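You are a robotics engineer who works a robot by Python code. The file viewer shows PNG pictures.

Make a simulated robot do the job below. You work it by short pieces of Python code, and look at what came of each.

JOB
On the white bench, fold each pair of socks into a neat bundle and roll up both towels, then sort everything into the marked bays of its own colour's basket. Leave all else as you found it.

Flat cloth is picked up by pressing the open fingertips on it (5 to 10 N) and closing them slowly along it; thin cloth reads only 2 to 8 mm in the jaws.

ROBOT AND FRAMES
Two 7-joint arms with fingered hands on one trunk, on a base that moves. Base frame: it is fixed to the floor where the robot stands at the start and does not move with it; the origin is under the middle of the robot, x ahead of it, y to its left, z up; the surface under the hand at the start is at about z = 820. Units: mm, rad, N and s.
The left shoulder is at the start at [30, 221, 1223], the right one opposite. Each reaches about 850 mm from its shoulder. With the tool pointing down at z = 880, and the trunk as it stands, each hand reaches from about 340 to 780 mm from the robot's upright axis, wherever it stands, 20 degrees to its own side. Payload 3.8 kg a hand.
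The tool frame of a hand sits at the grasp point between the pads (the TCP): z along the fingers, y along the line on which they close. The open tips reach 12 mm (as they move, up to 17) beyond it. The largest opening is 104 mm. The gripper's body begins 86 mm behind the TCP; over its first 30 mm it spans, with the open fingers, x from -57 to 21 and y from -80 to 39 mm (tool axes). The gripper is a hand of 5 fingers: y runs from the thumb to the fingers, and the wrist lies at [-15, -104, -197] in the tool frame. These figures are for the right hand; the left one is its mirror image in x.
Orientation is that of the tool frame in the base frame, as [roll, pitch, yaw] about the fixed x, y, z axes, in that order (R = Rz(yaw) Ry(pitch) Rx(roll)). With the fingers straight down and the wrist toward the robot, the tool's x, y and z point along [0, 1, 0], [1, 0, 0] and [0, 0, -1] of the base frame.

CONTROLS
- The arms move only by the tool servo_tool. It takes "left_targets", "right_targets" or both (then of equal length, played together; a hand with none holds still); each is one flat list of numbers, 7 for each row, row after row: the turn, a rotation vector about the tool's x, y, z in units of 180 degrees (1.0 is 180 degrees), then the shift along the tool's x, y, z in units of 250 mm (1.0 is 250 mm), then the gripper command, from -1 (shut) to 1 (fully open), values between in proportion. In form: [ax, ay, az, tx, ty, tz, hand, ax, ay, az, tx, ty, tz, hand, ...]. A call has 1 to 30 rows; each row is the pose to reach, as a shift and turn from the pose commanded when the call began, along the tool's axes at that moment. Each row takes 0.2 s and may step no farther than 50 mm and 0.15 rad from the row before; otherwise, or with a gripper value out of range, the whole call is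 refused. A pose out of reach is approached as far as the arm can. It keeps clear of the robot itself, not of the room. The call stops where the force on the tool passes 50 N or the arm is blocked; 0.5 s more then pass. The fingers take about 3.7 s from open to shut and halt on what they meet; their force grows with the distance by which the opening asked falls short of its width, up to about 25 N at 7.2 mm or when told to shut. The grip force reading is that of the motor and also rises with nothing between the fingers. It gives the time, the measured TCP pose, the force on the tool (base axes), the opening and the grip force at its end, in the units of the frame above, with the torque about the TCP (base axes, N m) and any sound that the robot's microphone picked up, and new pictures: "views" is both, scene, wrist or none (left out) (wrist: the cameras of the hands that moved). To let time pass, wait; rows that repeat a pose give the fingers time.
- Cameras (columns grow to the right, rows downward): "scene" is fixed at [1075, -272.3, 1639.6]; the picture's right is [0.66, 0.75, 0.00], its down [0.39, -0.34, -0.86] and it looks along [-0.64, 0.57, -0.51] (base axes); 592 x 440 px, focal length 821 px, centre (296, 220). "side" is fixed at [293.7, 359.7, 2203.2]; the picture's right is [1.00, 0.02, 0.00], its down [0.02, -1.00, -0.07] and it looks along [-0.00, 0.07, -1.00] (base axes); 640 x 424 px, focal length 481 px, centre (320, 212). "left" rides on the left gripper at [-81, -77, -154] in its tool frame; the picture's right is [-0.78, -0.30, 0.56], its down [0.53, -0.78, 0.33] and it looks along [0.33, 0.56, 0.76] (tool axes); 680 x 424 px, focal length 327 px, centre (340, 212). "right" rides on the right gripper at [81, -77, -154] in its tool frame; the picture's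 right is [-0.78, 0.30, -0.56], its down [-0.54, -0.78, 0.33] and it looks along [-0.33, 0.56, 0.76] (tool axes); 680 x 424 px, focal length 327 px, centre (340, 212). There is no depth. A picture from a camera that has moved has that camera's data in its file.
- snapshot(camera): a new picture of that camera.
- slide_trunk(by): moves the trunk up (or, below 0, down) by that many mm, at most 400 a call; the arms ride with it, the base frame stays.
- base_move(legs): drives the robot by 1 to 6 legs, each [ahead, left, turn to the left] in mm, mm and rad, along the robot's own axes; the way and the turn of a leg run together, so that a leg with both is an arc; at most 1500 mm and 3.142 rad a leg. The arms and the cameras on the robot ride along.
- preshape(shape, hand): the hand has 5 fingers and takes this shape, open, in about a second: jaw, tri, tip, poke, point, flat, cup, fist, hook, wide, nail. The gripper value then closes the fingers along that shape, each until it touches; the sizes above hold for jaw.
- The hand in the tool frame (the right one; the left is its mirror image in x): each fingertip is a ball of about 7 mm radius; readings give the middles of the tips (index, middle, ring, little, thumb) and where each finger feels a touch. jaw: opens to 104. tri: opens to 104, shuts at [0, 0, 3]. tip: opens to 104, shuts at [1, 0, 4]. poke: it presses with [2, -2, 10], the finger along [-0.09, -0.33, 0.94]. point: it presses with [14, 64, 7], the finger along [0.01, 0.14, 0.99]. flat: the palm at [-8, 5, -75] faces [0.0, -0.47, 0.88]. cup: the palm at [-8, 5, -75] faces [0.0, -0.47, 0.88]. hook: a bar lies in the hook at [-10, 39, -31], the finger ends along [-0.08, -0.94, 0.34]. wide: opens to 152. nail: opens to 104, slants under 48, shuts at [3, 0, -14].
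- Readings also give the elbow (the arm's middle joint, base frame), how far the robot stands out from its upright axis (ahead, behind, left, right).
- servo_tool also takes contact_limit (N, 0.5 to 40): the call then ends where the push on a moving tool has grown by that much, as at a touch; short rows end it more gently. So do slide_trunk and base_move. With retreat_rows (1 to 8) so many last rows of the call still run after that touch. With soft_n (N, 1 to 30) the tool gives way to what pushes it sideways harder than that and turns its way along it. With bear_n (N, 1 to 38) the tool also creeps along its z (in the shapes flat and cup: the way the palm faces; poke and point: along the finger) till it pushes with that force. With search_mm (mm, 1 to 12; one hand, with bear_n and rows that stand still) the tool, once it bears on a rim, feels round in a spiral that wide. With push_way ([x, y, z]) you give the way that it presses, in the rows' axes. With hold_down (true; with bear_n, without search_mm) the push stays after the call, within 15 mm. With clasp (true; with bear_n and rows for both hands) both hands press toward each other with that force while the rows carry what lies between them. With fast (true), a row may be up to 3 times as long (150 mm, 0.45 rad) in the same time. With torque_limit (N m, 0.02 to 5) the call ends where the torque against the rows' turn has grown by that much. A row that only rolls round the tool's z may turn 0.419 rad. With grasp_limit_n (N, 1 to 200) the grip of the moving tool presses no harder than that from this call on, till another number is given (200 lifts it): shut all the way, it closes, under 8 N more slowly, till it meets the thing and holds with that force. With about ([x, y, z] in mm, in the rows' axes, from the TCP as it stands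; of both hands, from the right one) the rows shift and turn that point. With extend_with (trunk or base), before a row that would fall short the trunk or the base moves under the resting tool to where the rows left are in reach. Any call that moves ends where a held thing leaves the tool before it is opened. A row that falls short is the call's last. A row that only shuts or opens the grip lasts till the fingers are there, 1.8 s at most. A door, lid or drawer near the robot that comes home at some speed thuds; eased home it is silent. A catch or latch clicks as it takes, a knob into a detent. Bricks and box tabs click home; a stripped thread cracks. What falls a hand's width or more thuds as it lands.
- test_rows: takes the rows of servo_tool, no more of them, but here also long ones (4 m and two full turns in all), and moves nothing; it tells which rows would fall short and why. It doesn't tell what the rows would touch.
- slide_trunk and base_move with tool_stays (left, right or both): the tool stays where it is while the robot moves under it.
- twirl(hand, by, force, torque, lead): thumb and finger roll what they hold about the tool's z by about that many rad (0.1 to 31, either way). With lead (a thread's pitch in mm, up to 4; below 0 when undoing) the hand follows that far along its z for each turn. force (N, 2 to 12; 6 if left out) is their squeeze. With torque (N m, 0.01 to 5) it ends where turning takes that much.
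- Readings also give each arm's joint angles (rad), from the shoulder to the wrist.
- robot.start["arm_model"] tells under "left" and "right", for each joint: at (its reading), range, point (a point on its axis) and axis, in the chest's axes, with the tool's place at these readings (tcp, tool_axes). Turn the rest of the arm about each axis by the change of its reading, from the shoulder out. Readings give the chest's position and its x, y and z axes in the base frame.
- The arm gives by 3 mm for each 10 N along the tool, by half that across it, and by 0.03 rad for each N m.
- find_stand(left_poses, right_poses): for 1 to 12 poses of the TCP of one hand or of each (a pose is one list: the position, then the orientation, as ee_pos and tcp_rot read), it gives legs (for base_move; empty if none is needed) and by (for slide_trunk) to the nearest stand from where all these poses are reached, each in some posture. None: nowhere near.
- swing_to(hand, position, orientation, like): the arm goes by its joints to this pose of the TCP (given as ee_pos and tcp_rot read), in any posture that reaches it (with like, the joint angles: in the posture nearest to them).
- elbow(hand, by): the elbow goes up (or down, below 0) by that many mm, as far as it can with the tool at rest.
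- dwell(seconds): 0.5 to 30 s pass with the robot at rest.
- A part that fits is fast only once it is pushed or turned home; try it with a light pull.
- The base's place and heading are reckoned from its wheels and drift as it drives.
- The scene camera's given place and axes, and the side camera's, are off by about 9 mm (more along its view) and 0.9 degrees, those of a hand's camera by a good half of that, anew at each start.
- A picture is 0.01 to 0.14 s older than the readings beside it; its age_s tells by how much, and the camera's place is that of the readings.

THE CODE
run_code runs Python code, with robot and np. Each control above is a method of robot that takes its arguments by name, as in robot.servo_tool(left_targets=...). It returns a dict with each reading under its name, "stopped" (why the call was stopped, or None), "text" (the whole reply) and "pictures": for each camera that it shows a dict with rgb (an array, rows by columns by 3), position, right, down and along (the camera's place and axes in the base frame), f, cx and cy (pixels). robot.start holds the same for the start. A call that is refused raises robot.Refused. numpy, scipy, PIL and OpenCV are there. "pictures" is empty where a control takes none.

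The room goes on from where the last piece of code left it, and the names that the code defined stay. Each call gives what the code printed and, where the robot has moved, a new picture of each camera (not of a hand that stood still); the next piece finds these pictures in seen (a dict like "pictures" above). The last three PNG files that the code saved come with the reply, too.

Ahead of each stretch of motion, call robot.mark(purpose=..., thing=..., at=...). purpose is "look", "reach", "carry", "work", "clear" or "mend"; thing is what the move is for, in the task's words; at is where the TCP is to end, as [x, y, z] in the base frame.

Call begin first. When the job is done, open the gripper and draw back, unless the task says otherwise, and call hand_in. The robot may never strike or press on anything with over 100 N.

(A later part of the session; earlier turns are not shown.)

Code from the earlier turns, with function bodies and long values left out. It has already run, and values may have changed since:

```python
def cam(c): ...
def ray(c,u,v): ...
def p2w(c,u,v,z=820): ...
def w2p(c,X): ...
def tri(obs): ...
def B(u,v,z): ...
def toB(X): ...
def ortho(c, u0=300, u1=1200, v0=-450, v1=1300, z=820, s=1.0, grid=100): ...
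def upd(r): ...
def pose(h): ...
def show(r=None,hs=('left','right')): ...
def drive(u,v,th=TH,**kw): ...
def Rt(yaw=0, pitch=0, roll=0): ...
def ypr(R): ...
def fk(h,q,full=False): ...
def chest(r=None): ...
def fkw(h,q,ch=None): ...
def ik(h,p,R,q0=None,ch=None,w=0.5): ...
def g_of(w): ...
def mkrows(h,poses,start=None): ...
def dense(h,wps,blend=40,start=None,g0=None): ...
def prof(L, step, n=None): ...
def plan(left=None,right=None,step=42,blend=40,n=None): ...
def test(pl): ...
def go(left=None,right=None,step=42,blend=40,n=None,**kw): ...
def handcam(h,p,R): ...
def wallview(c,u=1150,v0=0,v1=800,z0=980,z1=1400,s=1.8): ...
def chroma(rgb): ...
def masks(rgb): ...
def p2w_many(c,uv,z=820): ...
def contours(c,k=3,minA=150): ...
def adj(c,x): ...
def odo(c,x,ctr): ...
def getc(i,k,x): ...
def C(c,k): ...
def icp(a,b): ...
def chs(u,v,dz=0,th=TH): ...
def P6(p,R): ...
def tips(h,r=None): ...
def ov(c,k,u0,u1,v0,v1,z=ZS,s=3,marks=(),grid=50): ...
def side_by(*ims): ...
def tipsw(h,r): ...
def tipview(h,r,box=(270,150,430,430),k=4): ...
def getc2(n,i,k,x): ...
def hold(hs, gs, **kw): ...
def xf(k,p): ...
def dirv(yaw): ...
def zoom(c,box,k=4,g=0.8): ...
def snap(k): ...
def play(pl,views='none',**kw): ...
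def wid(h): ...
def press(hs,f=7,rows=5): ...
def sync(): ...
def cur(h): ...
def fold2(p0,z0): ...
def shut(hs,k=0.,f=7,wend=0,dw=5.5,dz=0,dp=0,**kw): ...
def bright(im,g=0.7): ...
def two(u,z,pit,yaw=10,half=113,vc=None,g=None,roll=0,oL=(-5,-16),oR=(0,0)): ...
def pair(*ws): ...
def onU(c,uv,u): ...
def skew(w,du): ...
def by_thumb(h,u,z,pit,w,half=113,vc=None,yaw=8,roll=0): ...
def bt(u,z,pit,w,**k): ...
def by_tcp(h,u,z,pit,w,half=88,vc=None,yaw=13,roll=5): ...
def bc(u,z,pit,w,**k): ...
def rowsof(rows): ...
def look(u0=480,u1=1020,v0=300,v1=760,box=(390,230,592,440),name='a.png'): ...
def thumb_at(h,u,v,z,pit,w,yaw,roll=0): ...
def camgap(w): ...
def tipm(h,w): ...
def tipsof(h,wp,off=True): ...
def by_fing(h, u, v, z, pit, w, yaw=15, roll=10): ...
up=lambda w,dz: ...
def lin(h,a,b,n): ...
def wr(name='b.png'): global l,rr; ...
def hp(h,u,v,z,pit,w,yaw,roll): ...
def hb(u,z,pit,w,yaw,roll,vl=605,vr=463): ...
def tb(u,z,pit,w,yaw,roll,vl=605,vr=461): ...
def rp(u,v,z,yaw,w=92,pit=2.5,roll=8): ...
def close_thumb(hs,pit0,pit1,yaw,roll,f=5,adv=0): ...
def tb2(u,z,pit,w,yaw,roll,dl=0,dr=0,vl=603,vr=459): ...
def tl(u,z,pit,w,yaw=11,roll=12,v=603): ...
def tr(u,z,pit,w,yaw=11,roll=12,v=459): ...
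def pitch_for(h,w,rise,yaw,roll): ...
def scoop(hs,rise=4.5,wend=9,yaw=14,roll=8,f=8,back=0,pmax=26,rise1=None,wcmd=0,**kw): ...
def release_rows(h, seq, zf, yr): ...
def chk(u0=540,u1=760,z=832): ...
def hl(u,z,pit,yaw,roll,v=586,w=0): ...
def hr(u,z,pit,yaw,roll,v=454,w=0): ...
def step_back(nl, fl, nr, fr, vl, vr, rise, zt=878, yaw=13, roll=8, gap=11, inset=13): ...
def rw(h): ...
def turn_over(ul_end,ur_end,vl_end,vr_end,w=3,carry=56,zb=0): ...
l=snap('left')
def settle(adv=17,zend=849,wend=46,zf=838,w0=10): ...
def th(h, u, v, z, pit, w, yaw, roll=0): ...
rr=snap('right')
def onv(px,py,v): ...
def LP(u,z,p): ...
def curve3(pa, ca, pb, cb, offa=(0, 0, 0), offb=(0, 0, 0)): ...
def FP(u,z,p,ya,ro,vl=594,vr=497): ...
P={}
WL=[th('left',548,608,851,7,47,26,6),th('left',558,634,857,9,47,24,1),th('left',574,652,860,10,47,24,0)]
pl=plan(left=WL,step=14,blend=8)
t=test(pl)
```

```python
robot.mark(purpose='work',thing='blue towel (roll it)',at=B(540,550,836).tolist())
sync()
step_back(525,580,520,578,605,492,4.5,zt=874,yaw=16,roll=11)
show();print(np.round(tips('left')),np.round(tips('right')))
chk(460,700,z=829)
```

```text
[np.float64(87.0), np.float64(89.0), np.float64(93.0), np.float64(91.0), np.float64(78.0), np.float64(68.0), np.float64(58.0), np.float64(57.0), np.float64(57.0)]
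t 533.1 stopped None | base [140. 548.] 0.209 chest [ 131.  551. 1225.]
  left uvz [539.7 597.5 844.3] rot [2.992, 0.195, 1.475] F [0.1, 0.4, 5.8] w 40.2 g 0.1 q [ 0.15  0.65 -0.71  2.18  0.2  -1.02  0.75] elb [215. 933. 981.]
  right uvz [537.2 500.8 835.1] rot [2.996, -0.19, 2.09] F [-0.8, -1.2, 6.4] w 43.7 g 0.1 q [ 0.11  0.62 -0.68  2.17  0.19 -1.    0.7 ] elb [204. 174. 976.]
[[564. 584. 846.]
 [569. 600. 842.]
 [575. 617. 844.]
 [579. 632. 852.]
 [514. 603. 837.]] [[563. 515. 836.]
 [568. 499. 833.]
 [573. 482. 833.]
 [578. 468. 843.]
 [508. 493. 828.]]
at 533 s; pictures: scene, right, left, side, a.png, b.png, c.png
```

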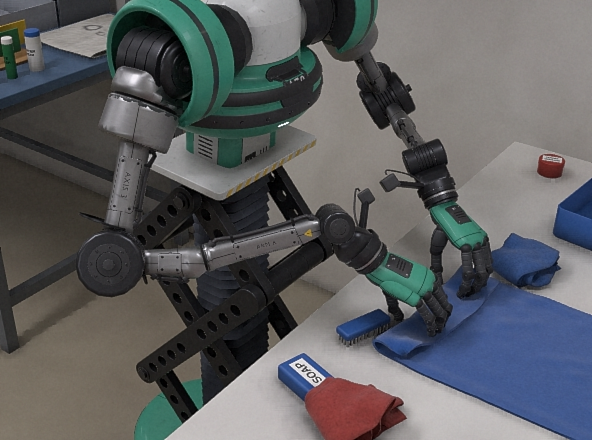

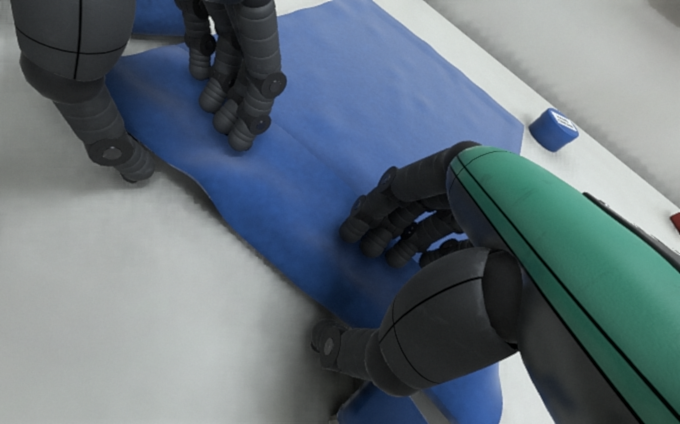

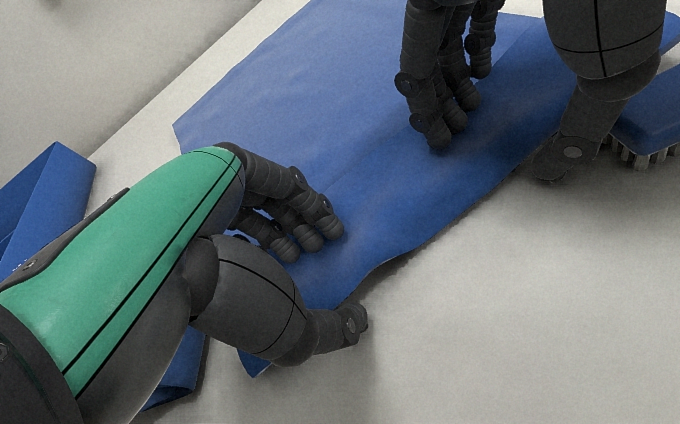

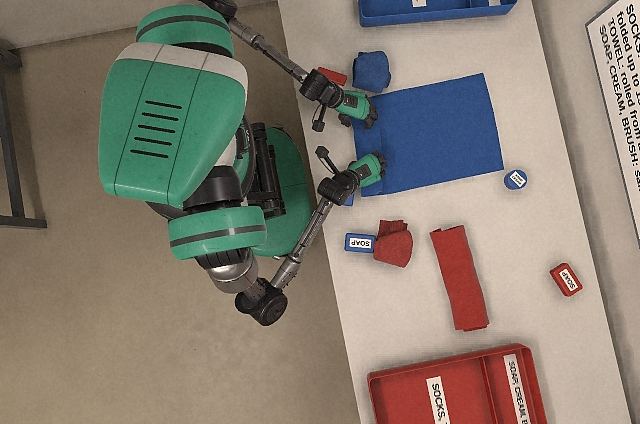

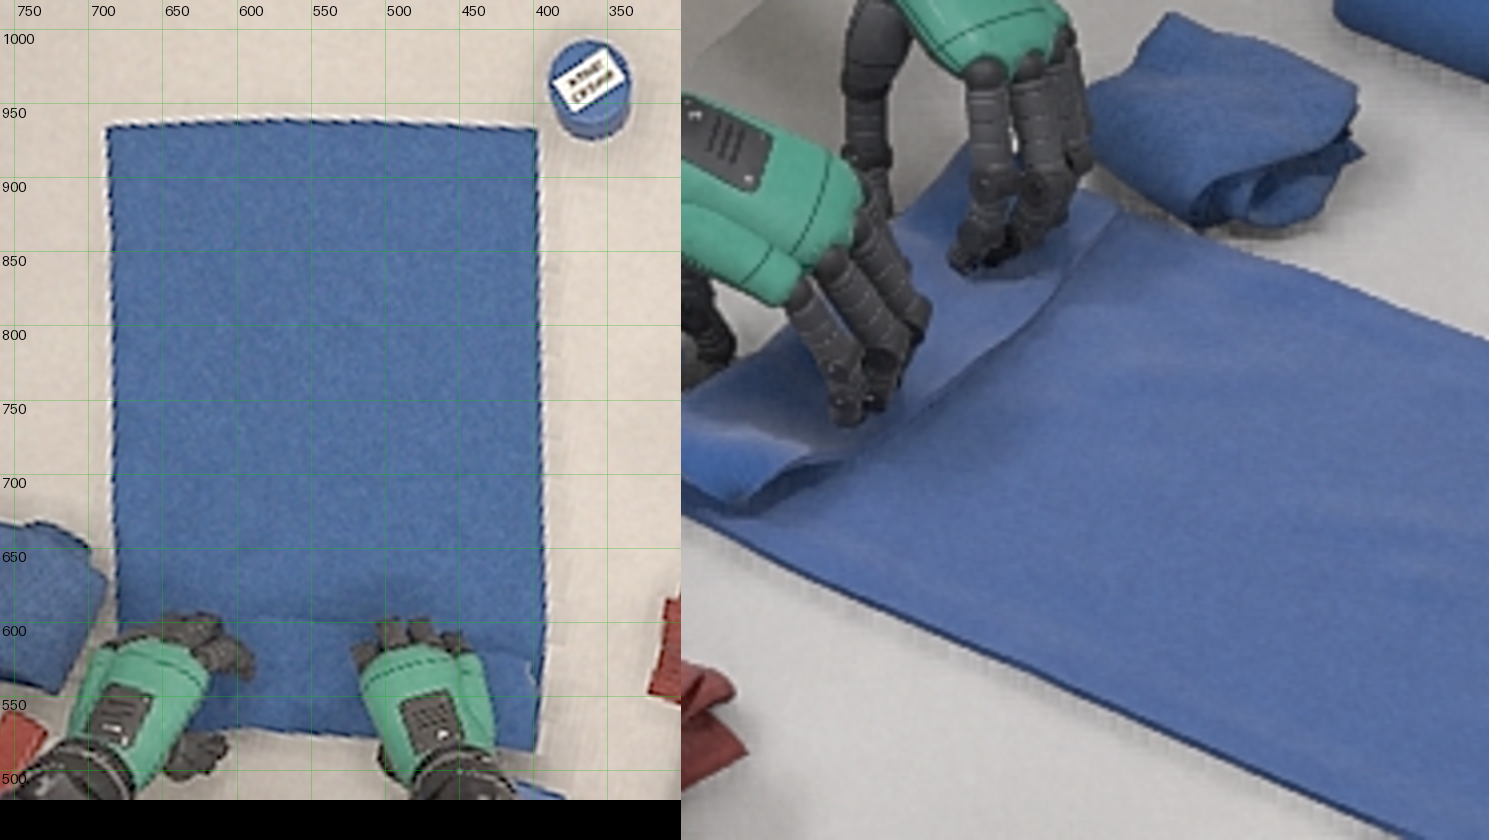

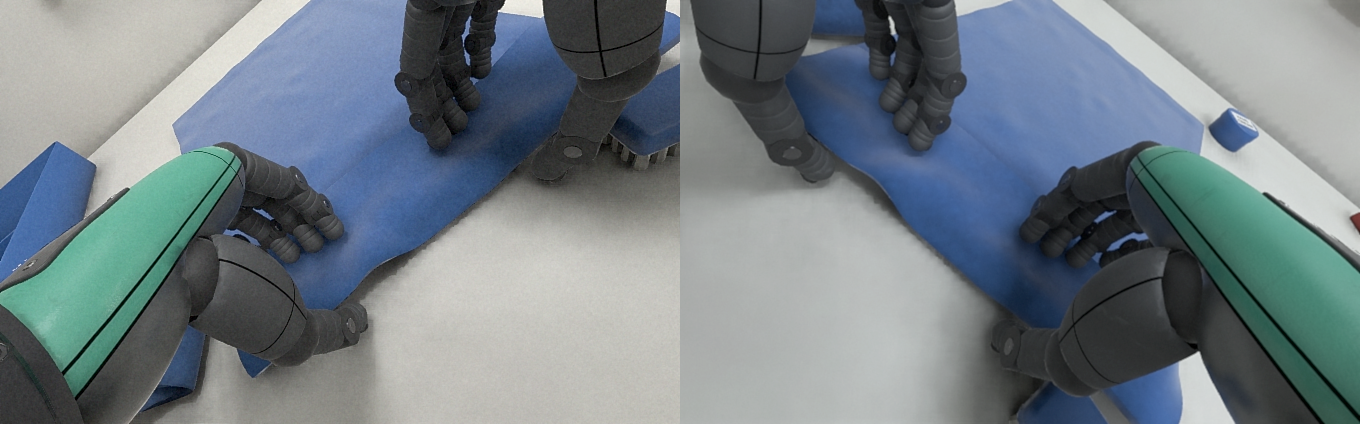

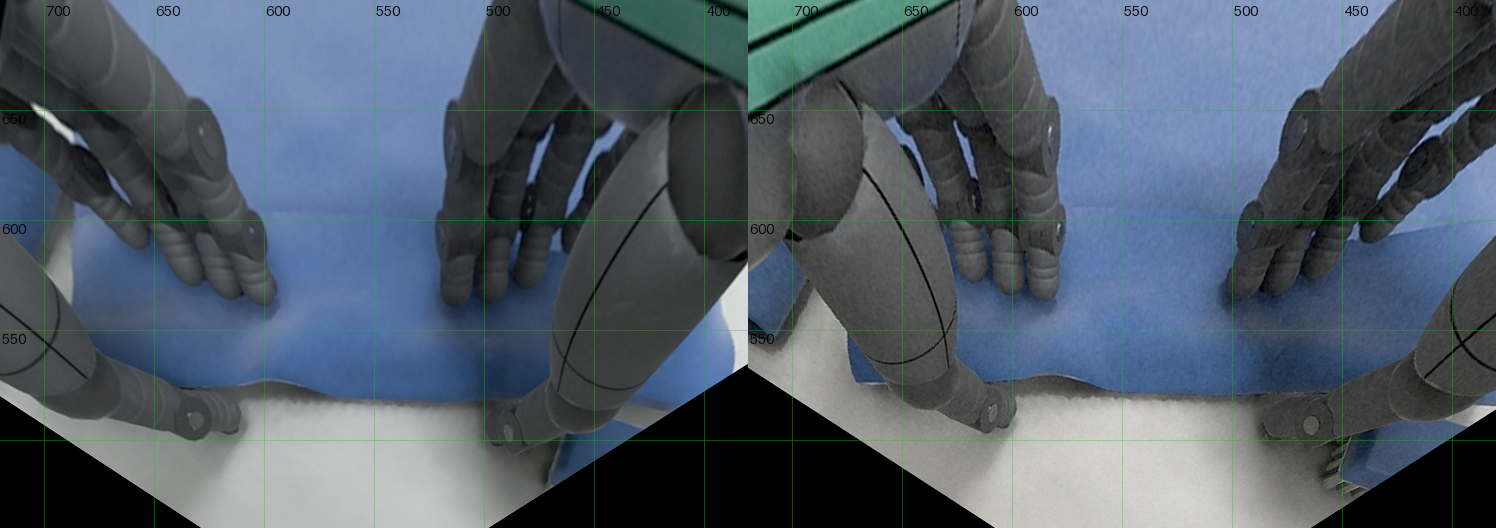

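```python
scoop(('left','right'),rise=4.5,rise1=5.5,wend=9,yaw=16,roll=11,f=8,back=3,pmax=28,wcmd=0)
show();print(np.round(tips('left')),np.round(tips('right')))
look(420,820,330,730,box=(320,220,530,420));wr()
```

```text
t 535.8 stopped None | base [140. 548.] 0.209 chest [ 130.  551. 1225.]
  left uvz [551.8 595.8 842.6] rot [2.774, 0.173, 1.43] F [1.0, -0.9, 8.2] w 8.1 g 25.4 q [ 0.02  0.64 -0.68  2.16 -0.05 -0.76  0.81] elb [184. 932. 977.]
  right uvz [550.7 502.6 833. ] rot [2.774, -0.179, 2.131] F [-1.3, 1.6, 8.2] w 9.7 g 25.3 q [-0.02  0.61 -0.64  2.14 -0.04 -0.72  0.75] elb [171. 176. 972.]
[[563. 584. 845.]
 [565. 603. 841.]
 [567. 619. 841.]
 [570. 637. 848.]
 [549. 595. 843.]] [[561. 512. 834.]
 [566. 496. 832.]
 [568. 480. 831.]
 [569. 463. 840.]
 [547. 502. 833.]]
at 536 s; pictures: scene, right, left, side, a.png, b.png
```

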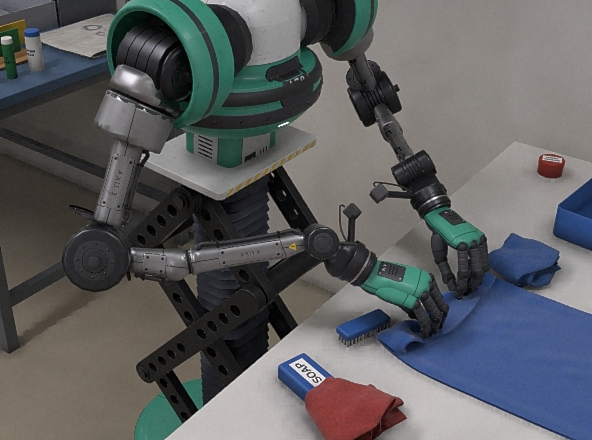

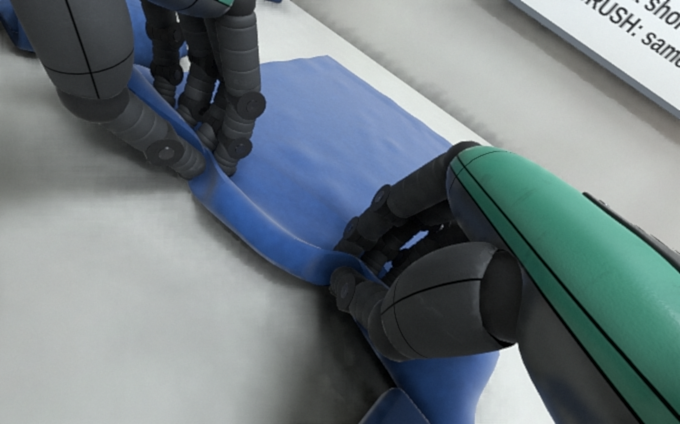

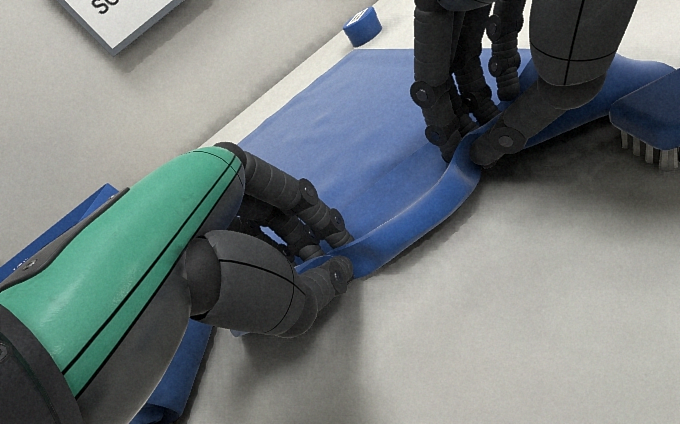

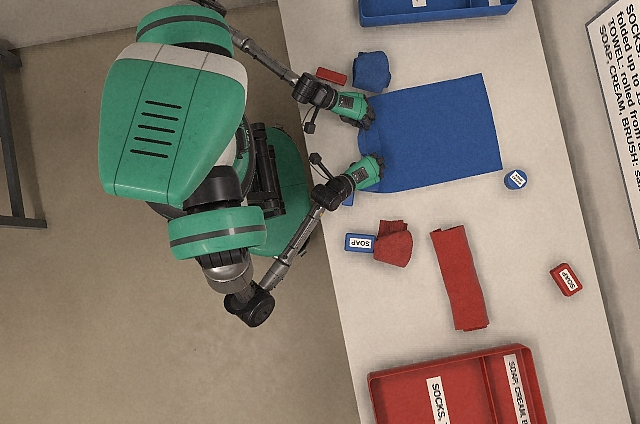

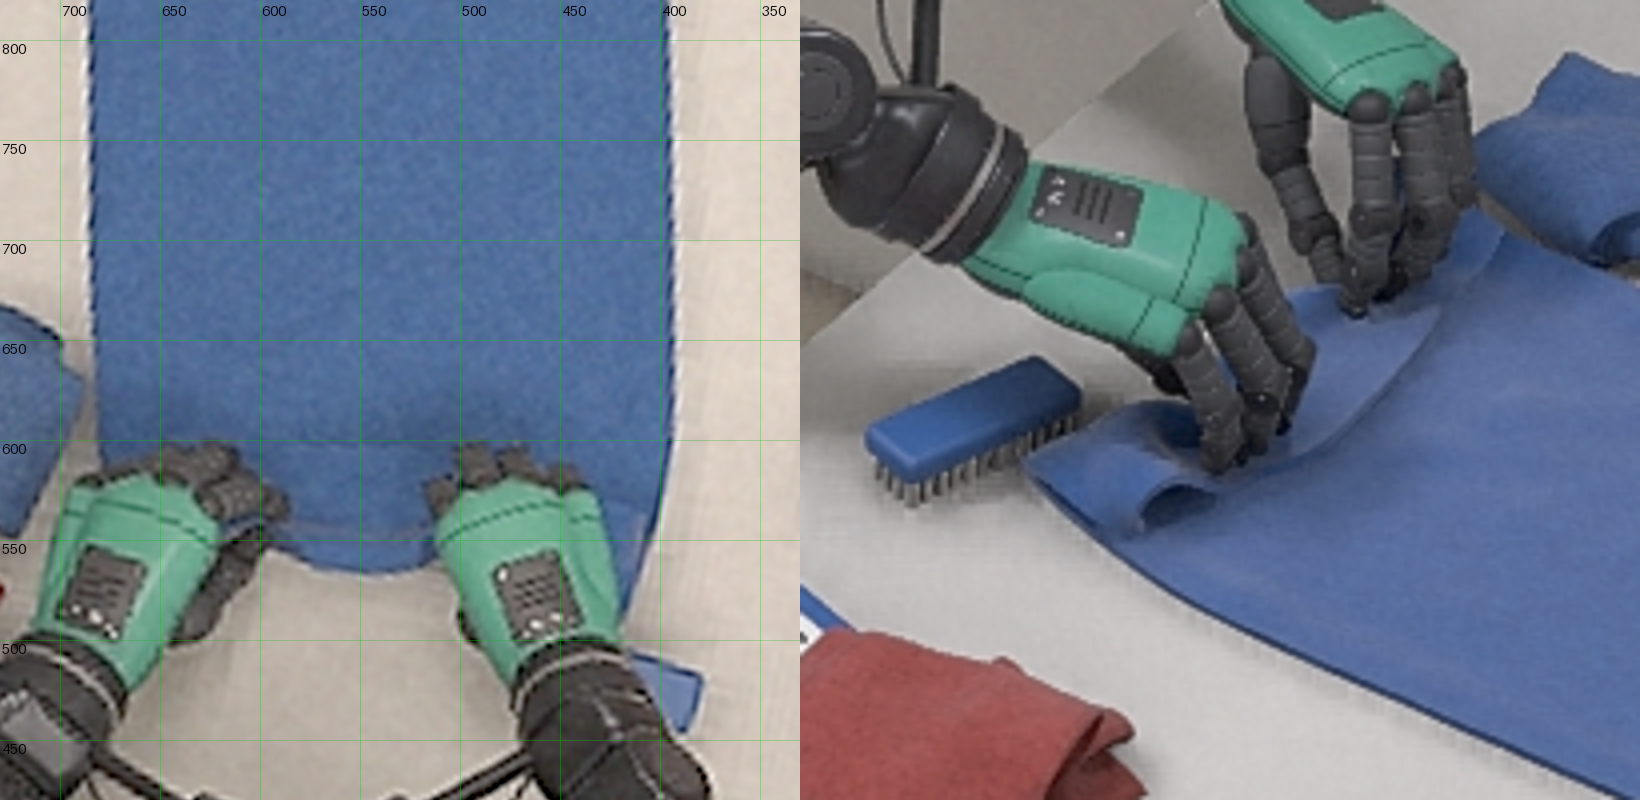

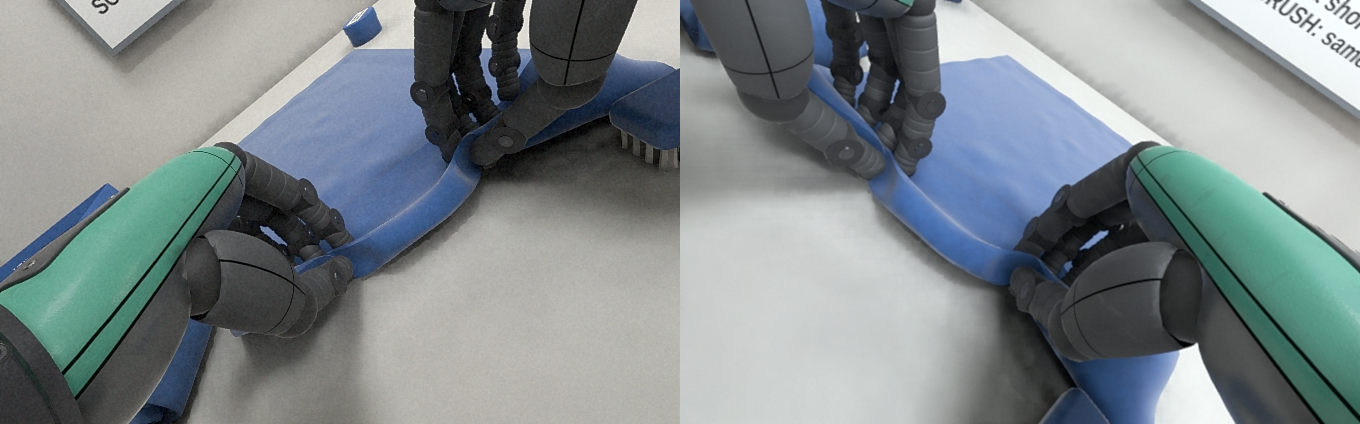

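```python
def turn2(ul_end,ur_end,vl_end,vr_end,w=0,carry=60,zb=0,ro=0,zend=854,pend=-35,dzl=9):
    sync();ul,vl,_=toB(pose('left')[0]);ur,vr,_=toB(pose('right')[0]);W={}
    for h,u0,v0,ue,ve,dz,f in (('left',ul,vl,ul_end,vl_end,dzl,hl),('right',ur,vr,ur_end,vr_end,0,hr)):
        us=ue-carry;dz+=zb;p0=ypr(pose(h)[1])[1];W[h]=[]
        if u0-us>8: W[h]+=[f(u0-min(15,(u0-us)*.4),845+dz,p0-3,14,9+ro*.6,v0+(ve-v0)*.2,w),f(us,850+dz,17,14,10+ro*.6,ve,w)]
        else: W[h]+=[f(us,847+dz,p0-5,15,10+ro*.6,(v0+ve)/2,w)]
        W[h]+=[f(us+6,863+dz,0,11,12+ro*.8,ve,w),f(us+carry*.5,868+dz,-20,4,16+ro,ve,w),f(ue,zend+dz,pend,-2,17+ro,ve,w)]
    pl=plan(**W,step=36,blend=12);g=[camgap(x)[1] for x in zip(pl['left'],pl['right'])];print(g)
    t=test(pl)
    if 'every row' in t['text'] and min(g)>36: return play(pl)
    print('NOT PLAYED')
turn2(614,613,598,500,w=0,carry=62,ro=4)
show();print(np.round(tips('left')),np.round(tips('right')))
look(420,820,330,730,box=(340,230,550,430));wr()
```

```text
[np.float64(69.0), np.float64(64.0), np.float64(59.0), np.float64(54.0), np.float64(51.0), np.float64(51.0), np.float64(52.0), np.float64(53.0), np.float64(55.0), np.float64(58.0), np.float64(60.0)]
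TEST 11 rows: every row is in reach
left fingertips at the last pose, as now bent (base frame): [[489.0, 707.0, 850.0], [478.0, 724.0, 846.0], [471.0, 739.0, 846.0], [470.0, 757.0, 850.0], [477.0, 711.0, 860.0]]
right fingertips at the last pose, as now bent (base frame): [[504.0, 623.0, 838.0], [503.0, 608.0, 834.0], [502.0, 591.0, 834.0], [508.0, 572.0, 839.0], [495.0, 617.0, 850.0]]
t 538.9 stopped None | base [140. 548.] 0.209 chest [ 131.  551. 1226.]
  left uvz [614.2 598.4 857.6] rot [-2.488, 0.299, 2.036] F [0.0, -0.2, 0.3] w 0.0 g 11.2 q [ 0.65  0.3  -0.58  1.51  0.76 -1.63  0.85] elb [348. 841. 999.]
  right uvz [612.9 499.1 847.6] rot [-2.488, -0.295, 1.521] F [-0.4, 1.3, -0.2] w 3.0 g 24.3 q [ 0.62  0.27 -0.55  1.5   0.72 -1.63  0.81] elb [341. 267. 992.]
[[621. 590. 850.]
 [616. 608. 846.]
 [612. 624. 848.]
 [614. 643. 852.]
 [609. 598. 859.]] [[621. 512. 843.]
 [617. 491. 835.]
 [612. 474. 839.]
 [613. 455. 842.]
 [609. 502. 851.]]
at 539 s; pictures: scene, right, left, side, a.png, b.png
```

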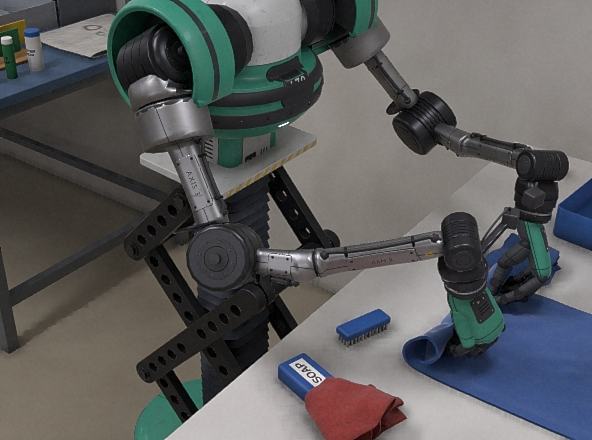

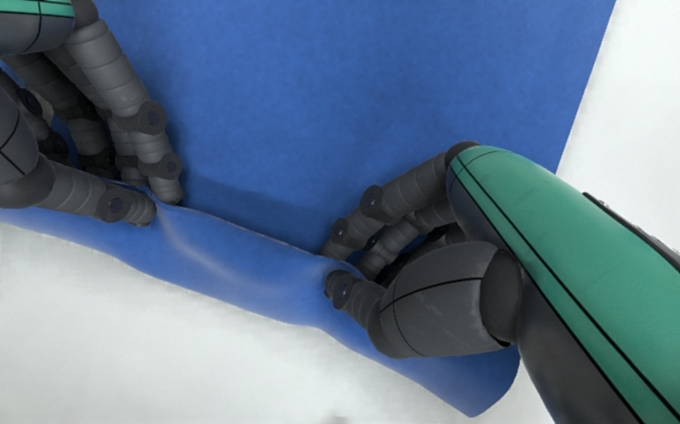

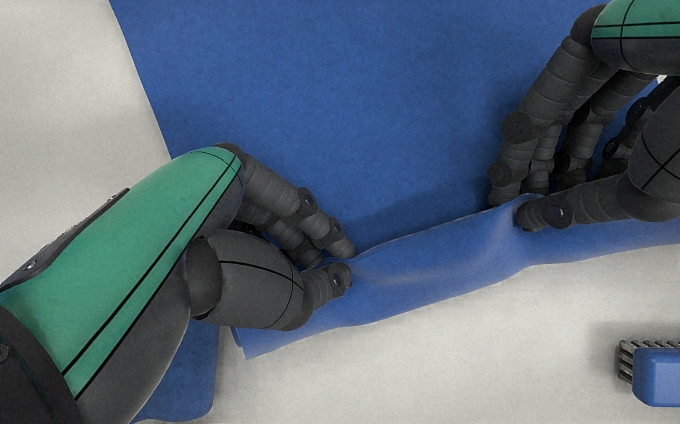

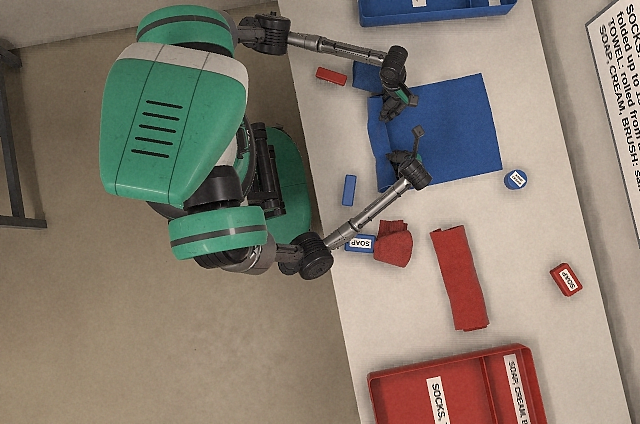

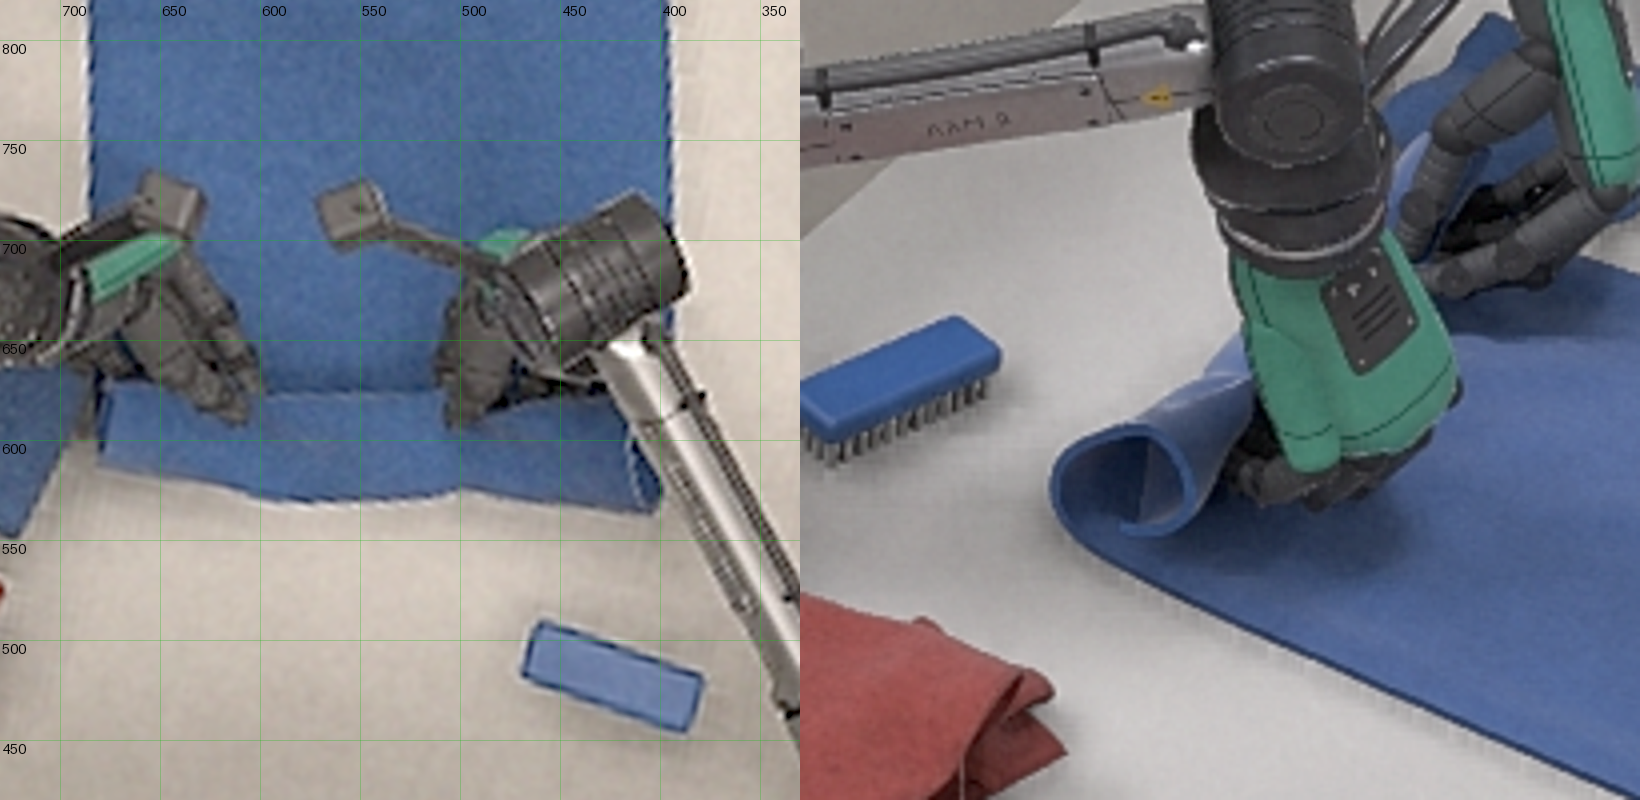

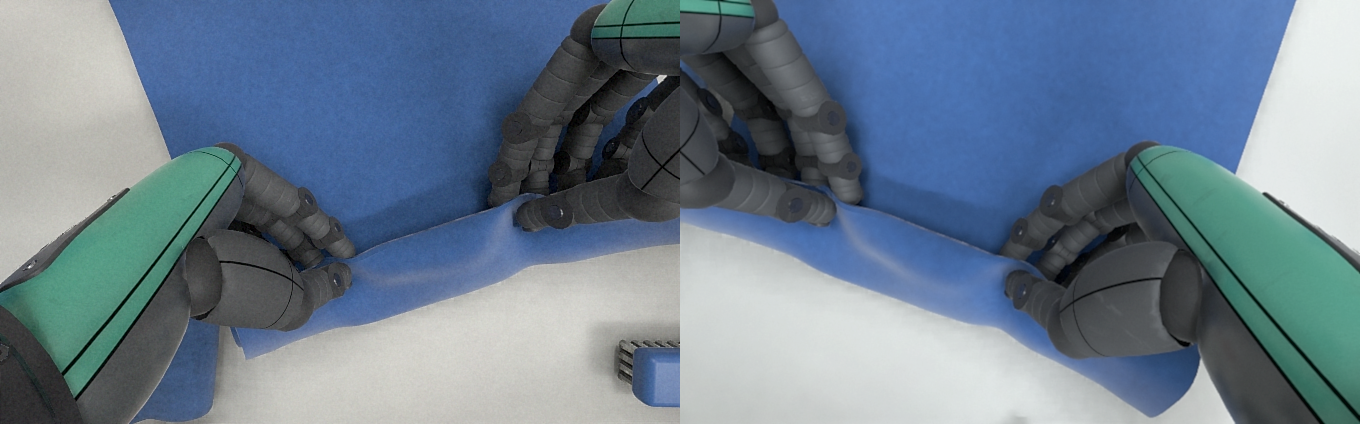

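```python
def settle2(adv=8,zend=840,wend=42,zf=837,w0=5,yr=(-1,15,21,15),dzl=8,dv=1):
    P={}
    for h,dz in (('left',dzl),('right',0)):
        t=tips(h)[4];z0=t[2]+1;n=max(8,int(np.ceil((wend-w0)/5.5))+1);fs=np.arange(1,n+1)/n
        seq=[(t[0]+adv*min(1,f*1.2),z0+(zend+dz-z0)*f**1.6,w0+(wend-w0)*(i/(n-1))) for i,f in enumerate(fs)]
        P[h]=release_rows(h,seq,zf+dz,(t[1]+(dv if h=='left' else -dv),)+yr)
    g=[camgap(x)[1] for x in zip(P['left'],P['right'])];print(g)
    if min(g)>36: return play(P)
    print('NOT PLAYED')
settle2(adv=8,zend=841,wend=38,w0=6)
show();print(np.round(tips('left')),np.round(tips('right')))
look(420,820,330,730,box=(340,230,550,430));wr()
side_by(bright(ov(rr,'right',520,740,380,720,z=832,s=2.2)),bright(ov(l,'left',520,740,380,720,z=840,s=2.2))).save('c.png')
```

```text
[np.float64(54.0), np.float64(49.0), np.float64(48.0), np.float64(49.0), np.float64(49.0), np.float64(49.0), np.float64(50.0), np.float64(52.0)]
t 540.9 stopped None | base [140. 548.] 0.209 chest [ 132.  551. 1226.]
  left uvz [643.5 593.  851.6] rot [3.129, 0.261, 1.515] F [0.1, -0.2, 0.5] w 35.9 g 0.1 q [ 0.48  0.46 -0.68  1.78  0.53 -1.11  0.56] elb [302. 886. 986.]
  right uvz [643.3 507.1 843.9] rot [3.131, -0.258, 2.05] F [-0.1, 0.5, 0.0] w 34.7 g 0.1 q [ 0.45  0.43 -0.64  1.76  0.51 -1.11  0.51] elb [295. 224. 979.]
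[[667. 579. 850.]
 [671. 596. 844.]
 [676. 611. 845.]
 [683. 628. 852.]
 [619. 599. 848.]] [[666. 521. 842.]
 [671. 505. 838.]
 [675. 488. 837.]
 [682. 472. 845.]
 [619. 499. 840.]]
at 541 s; pictures: scene, right, left, side, a.png, b.png, c.png
```

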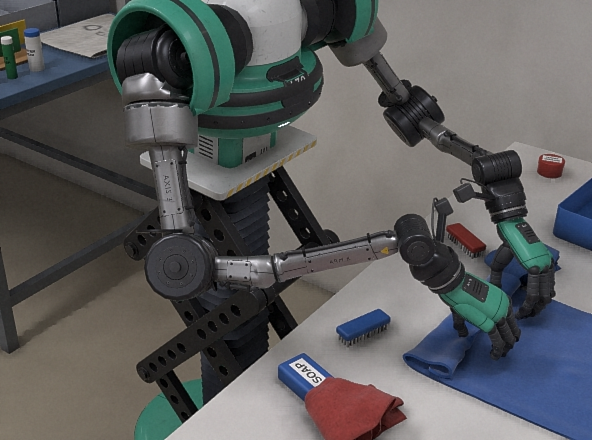

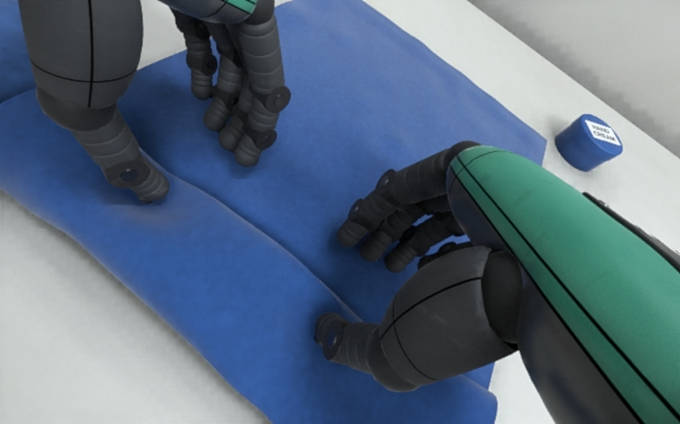

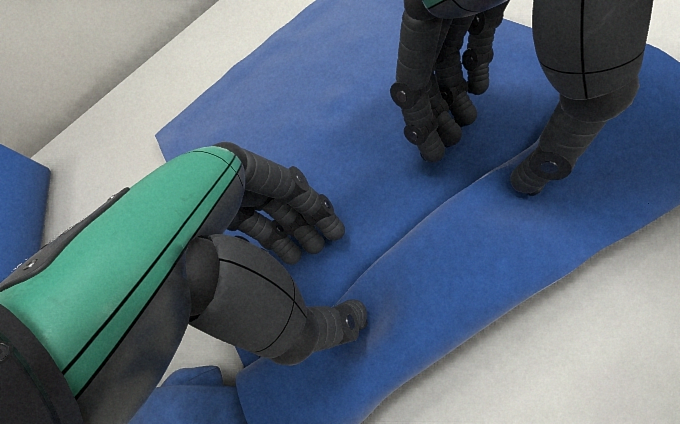

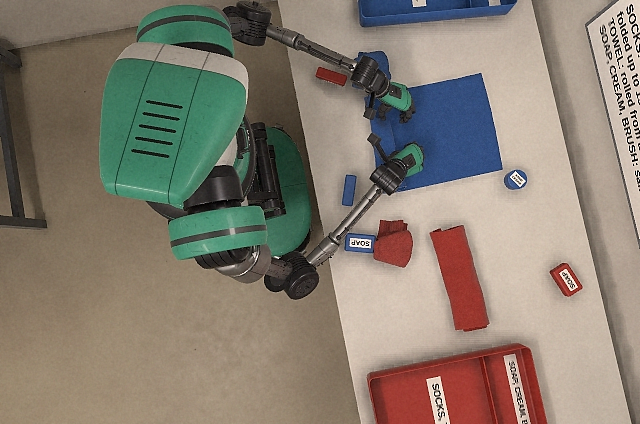

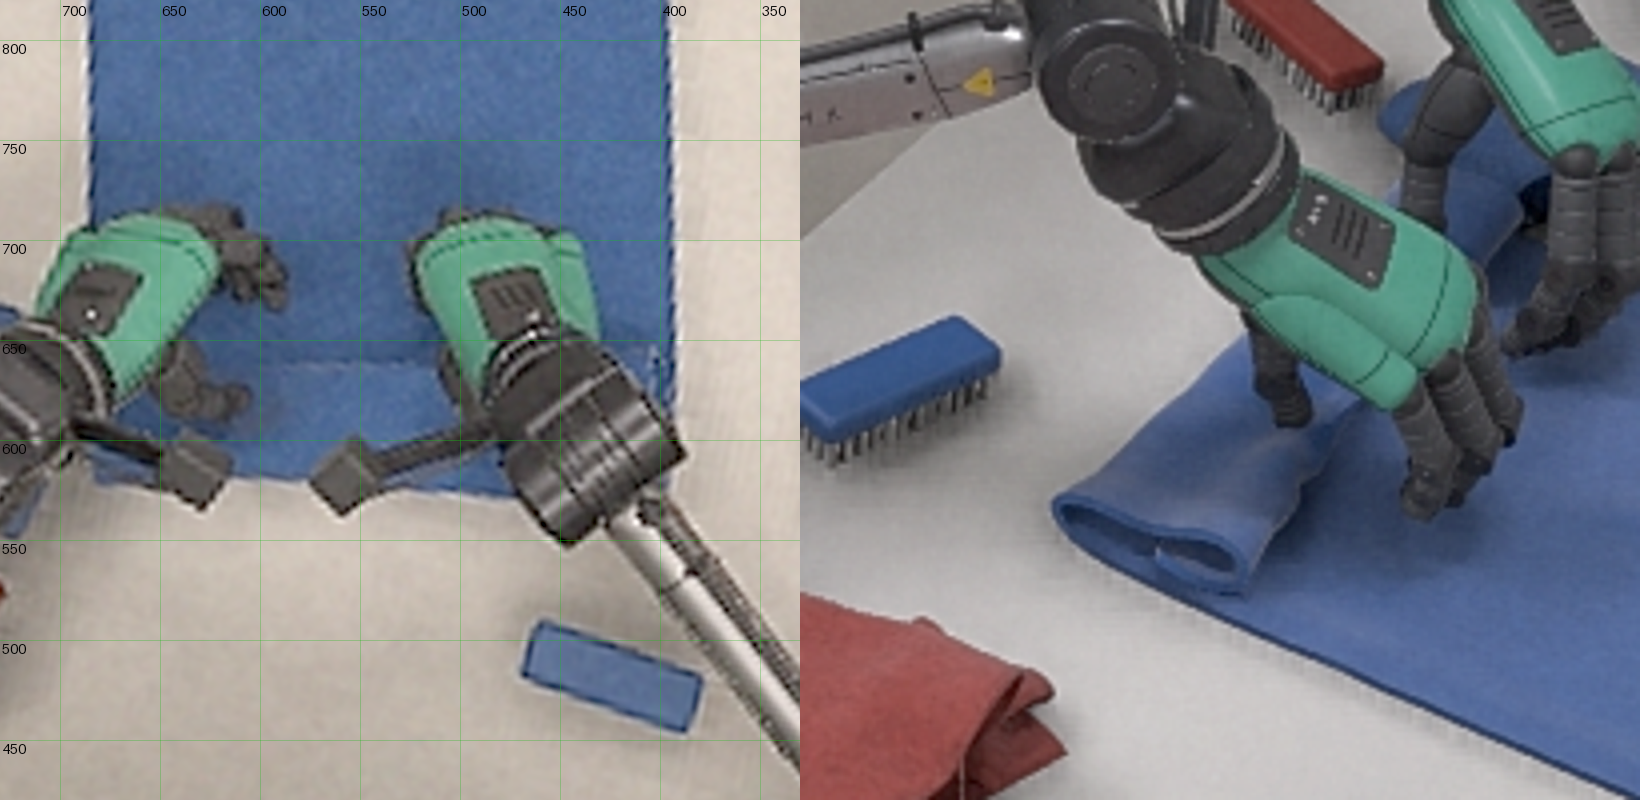

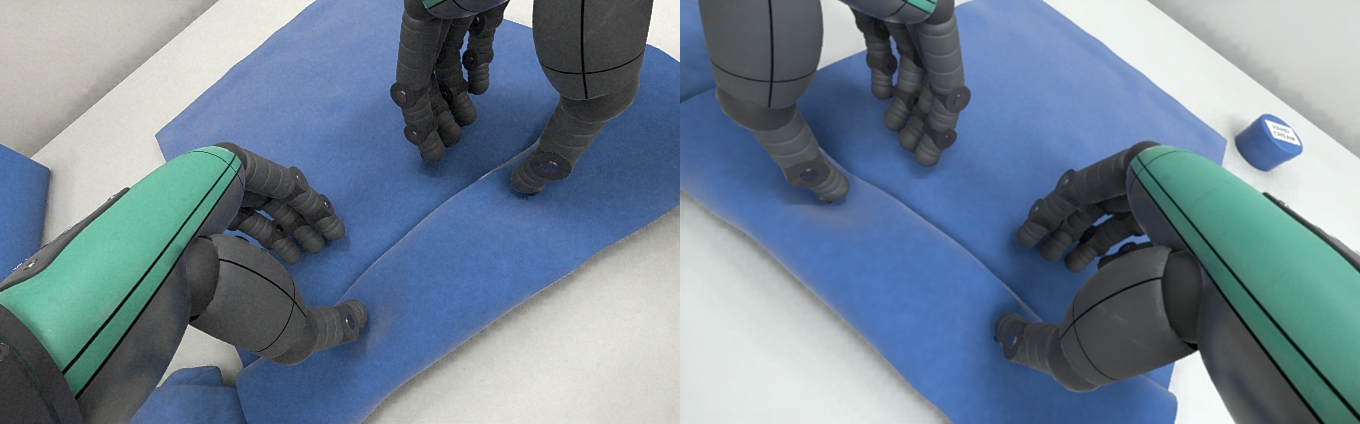

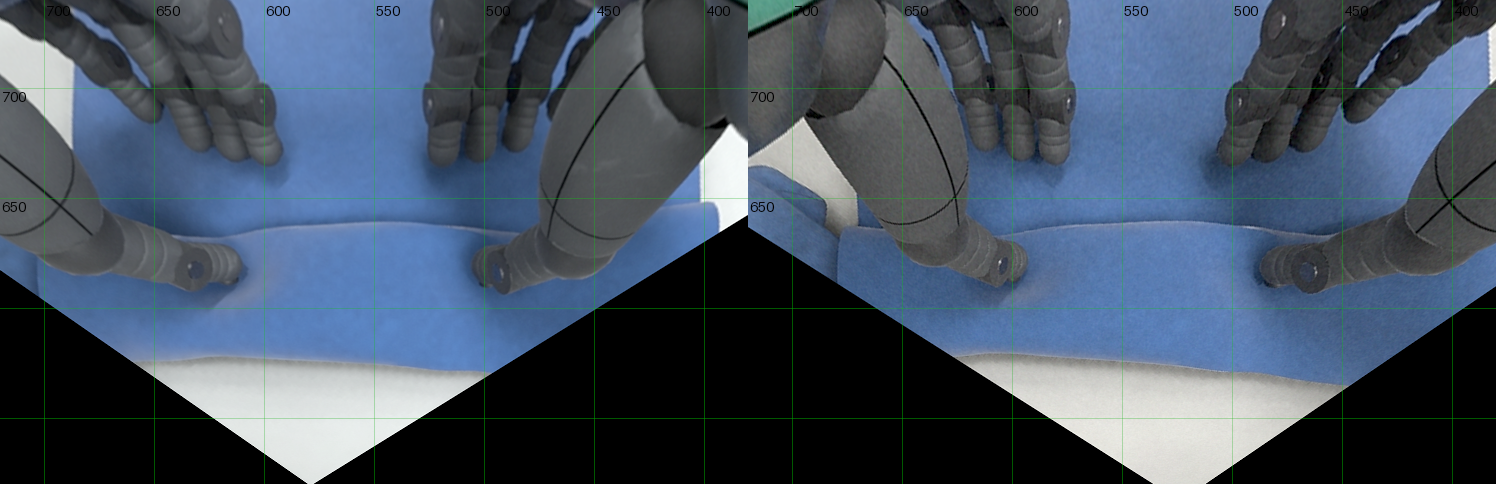

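```python
sync()
step_back(579,634,566,636,599,466,7,zt=874,yaw=13,roll=8,inset=13)
print(np.round(tips('left')[[1,4]]),np.round(tips('right')[[1,4]]))
wr('c.png')
scoop(('left','right'),rise=7,rise1=7,wend=11,yaw=13,roll=9,f=8,back=3,pmax=28,wcmd=0)
show();print(np.round(tips('left')),np.round(tips('right')))
look(420,820,330,730,box=(340,230,550,430));wr()
```

```text
[np.float64(44.0), np.float64(33.0), np.float64(38.0), np.float64(45.0), np.float64(51.0), np.float64(51.0), np.float64(51.0)]
[[624. 596. 844.]
 [568. 598. 836.]] [[626. 472. 835.]
 [556. 467. 827.]]
t 547.2 stopped None | base [140. 548.] 0.209 chest [ 130.  551. 1225.]
  left uvz [604.9 590.8 843. ] rot [2.755, 0.15, 1.489] F [-0.6, -0.6, 8.3] w 12.7 g 25.0 q [ 0.16  0.54 -0.71  2.01 -0.08 -0.78  0.82] elb [219. 906. 966.]
  right uvz [607.5 476.1 834.1] rot [2.751, -0.145, 2.07] F [0.0, 0.9, 9.1] w 7.8 g 25.0 q [ 0.08  0.57 -0.6   2.01  0.   -0.71  0.72] elb [199. 186. 968.]
[[619. 580. 847.]
 [623. 596. 844.]
 [624. 613. 843.]
 [623. 632. 852.]
 [601. 589. 842.]] [[618. 485. 836.]
 [623. 468. 835.]
 [622. 452. 833.]
 [623. 436. 842.]
 [601. 476. 831.]]
at 547 s; pictures: scene, right, left, side, c.png, a.png, b.png
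```

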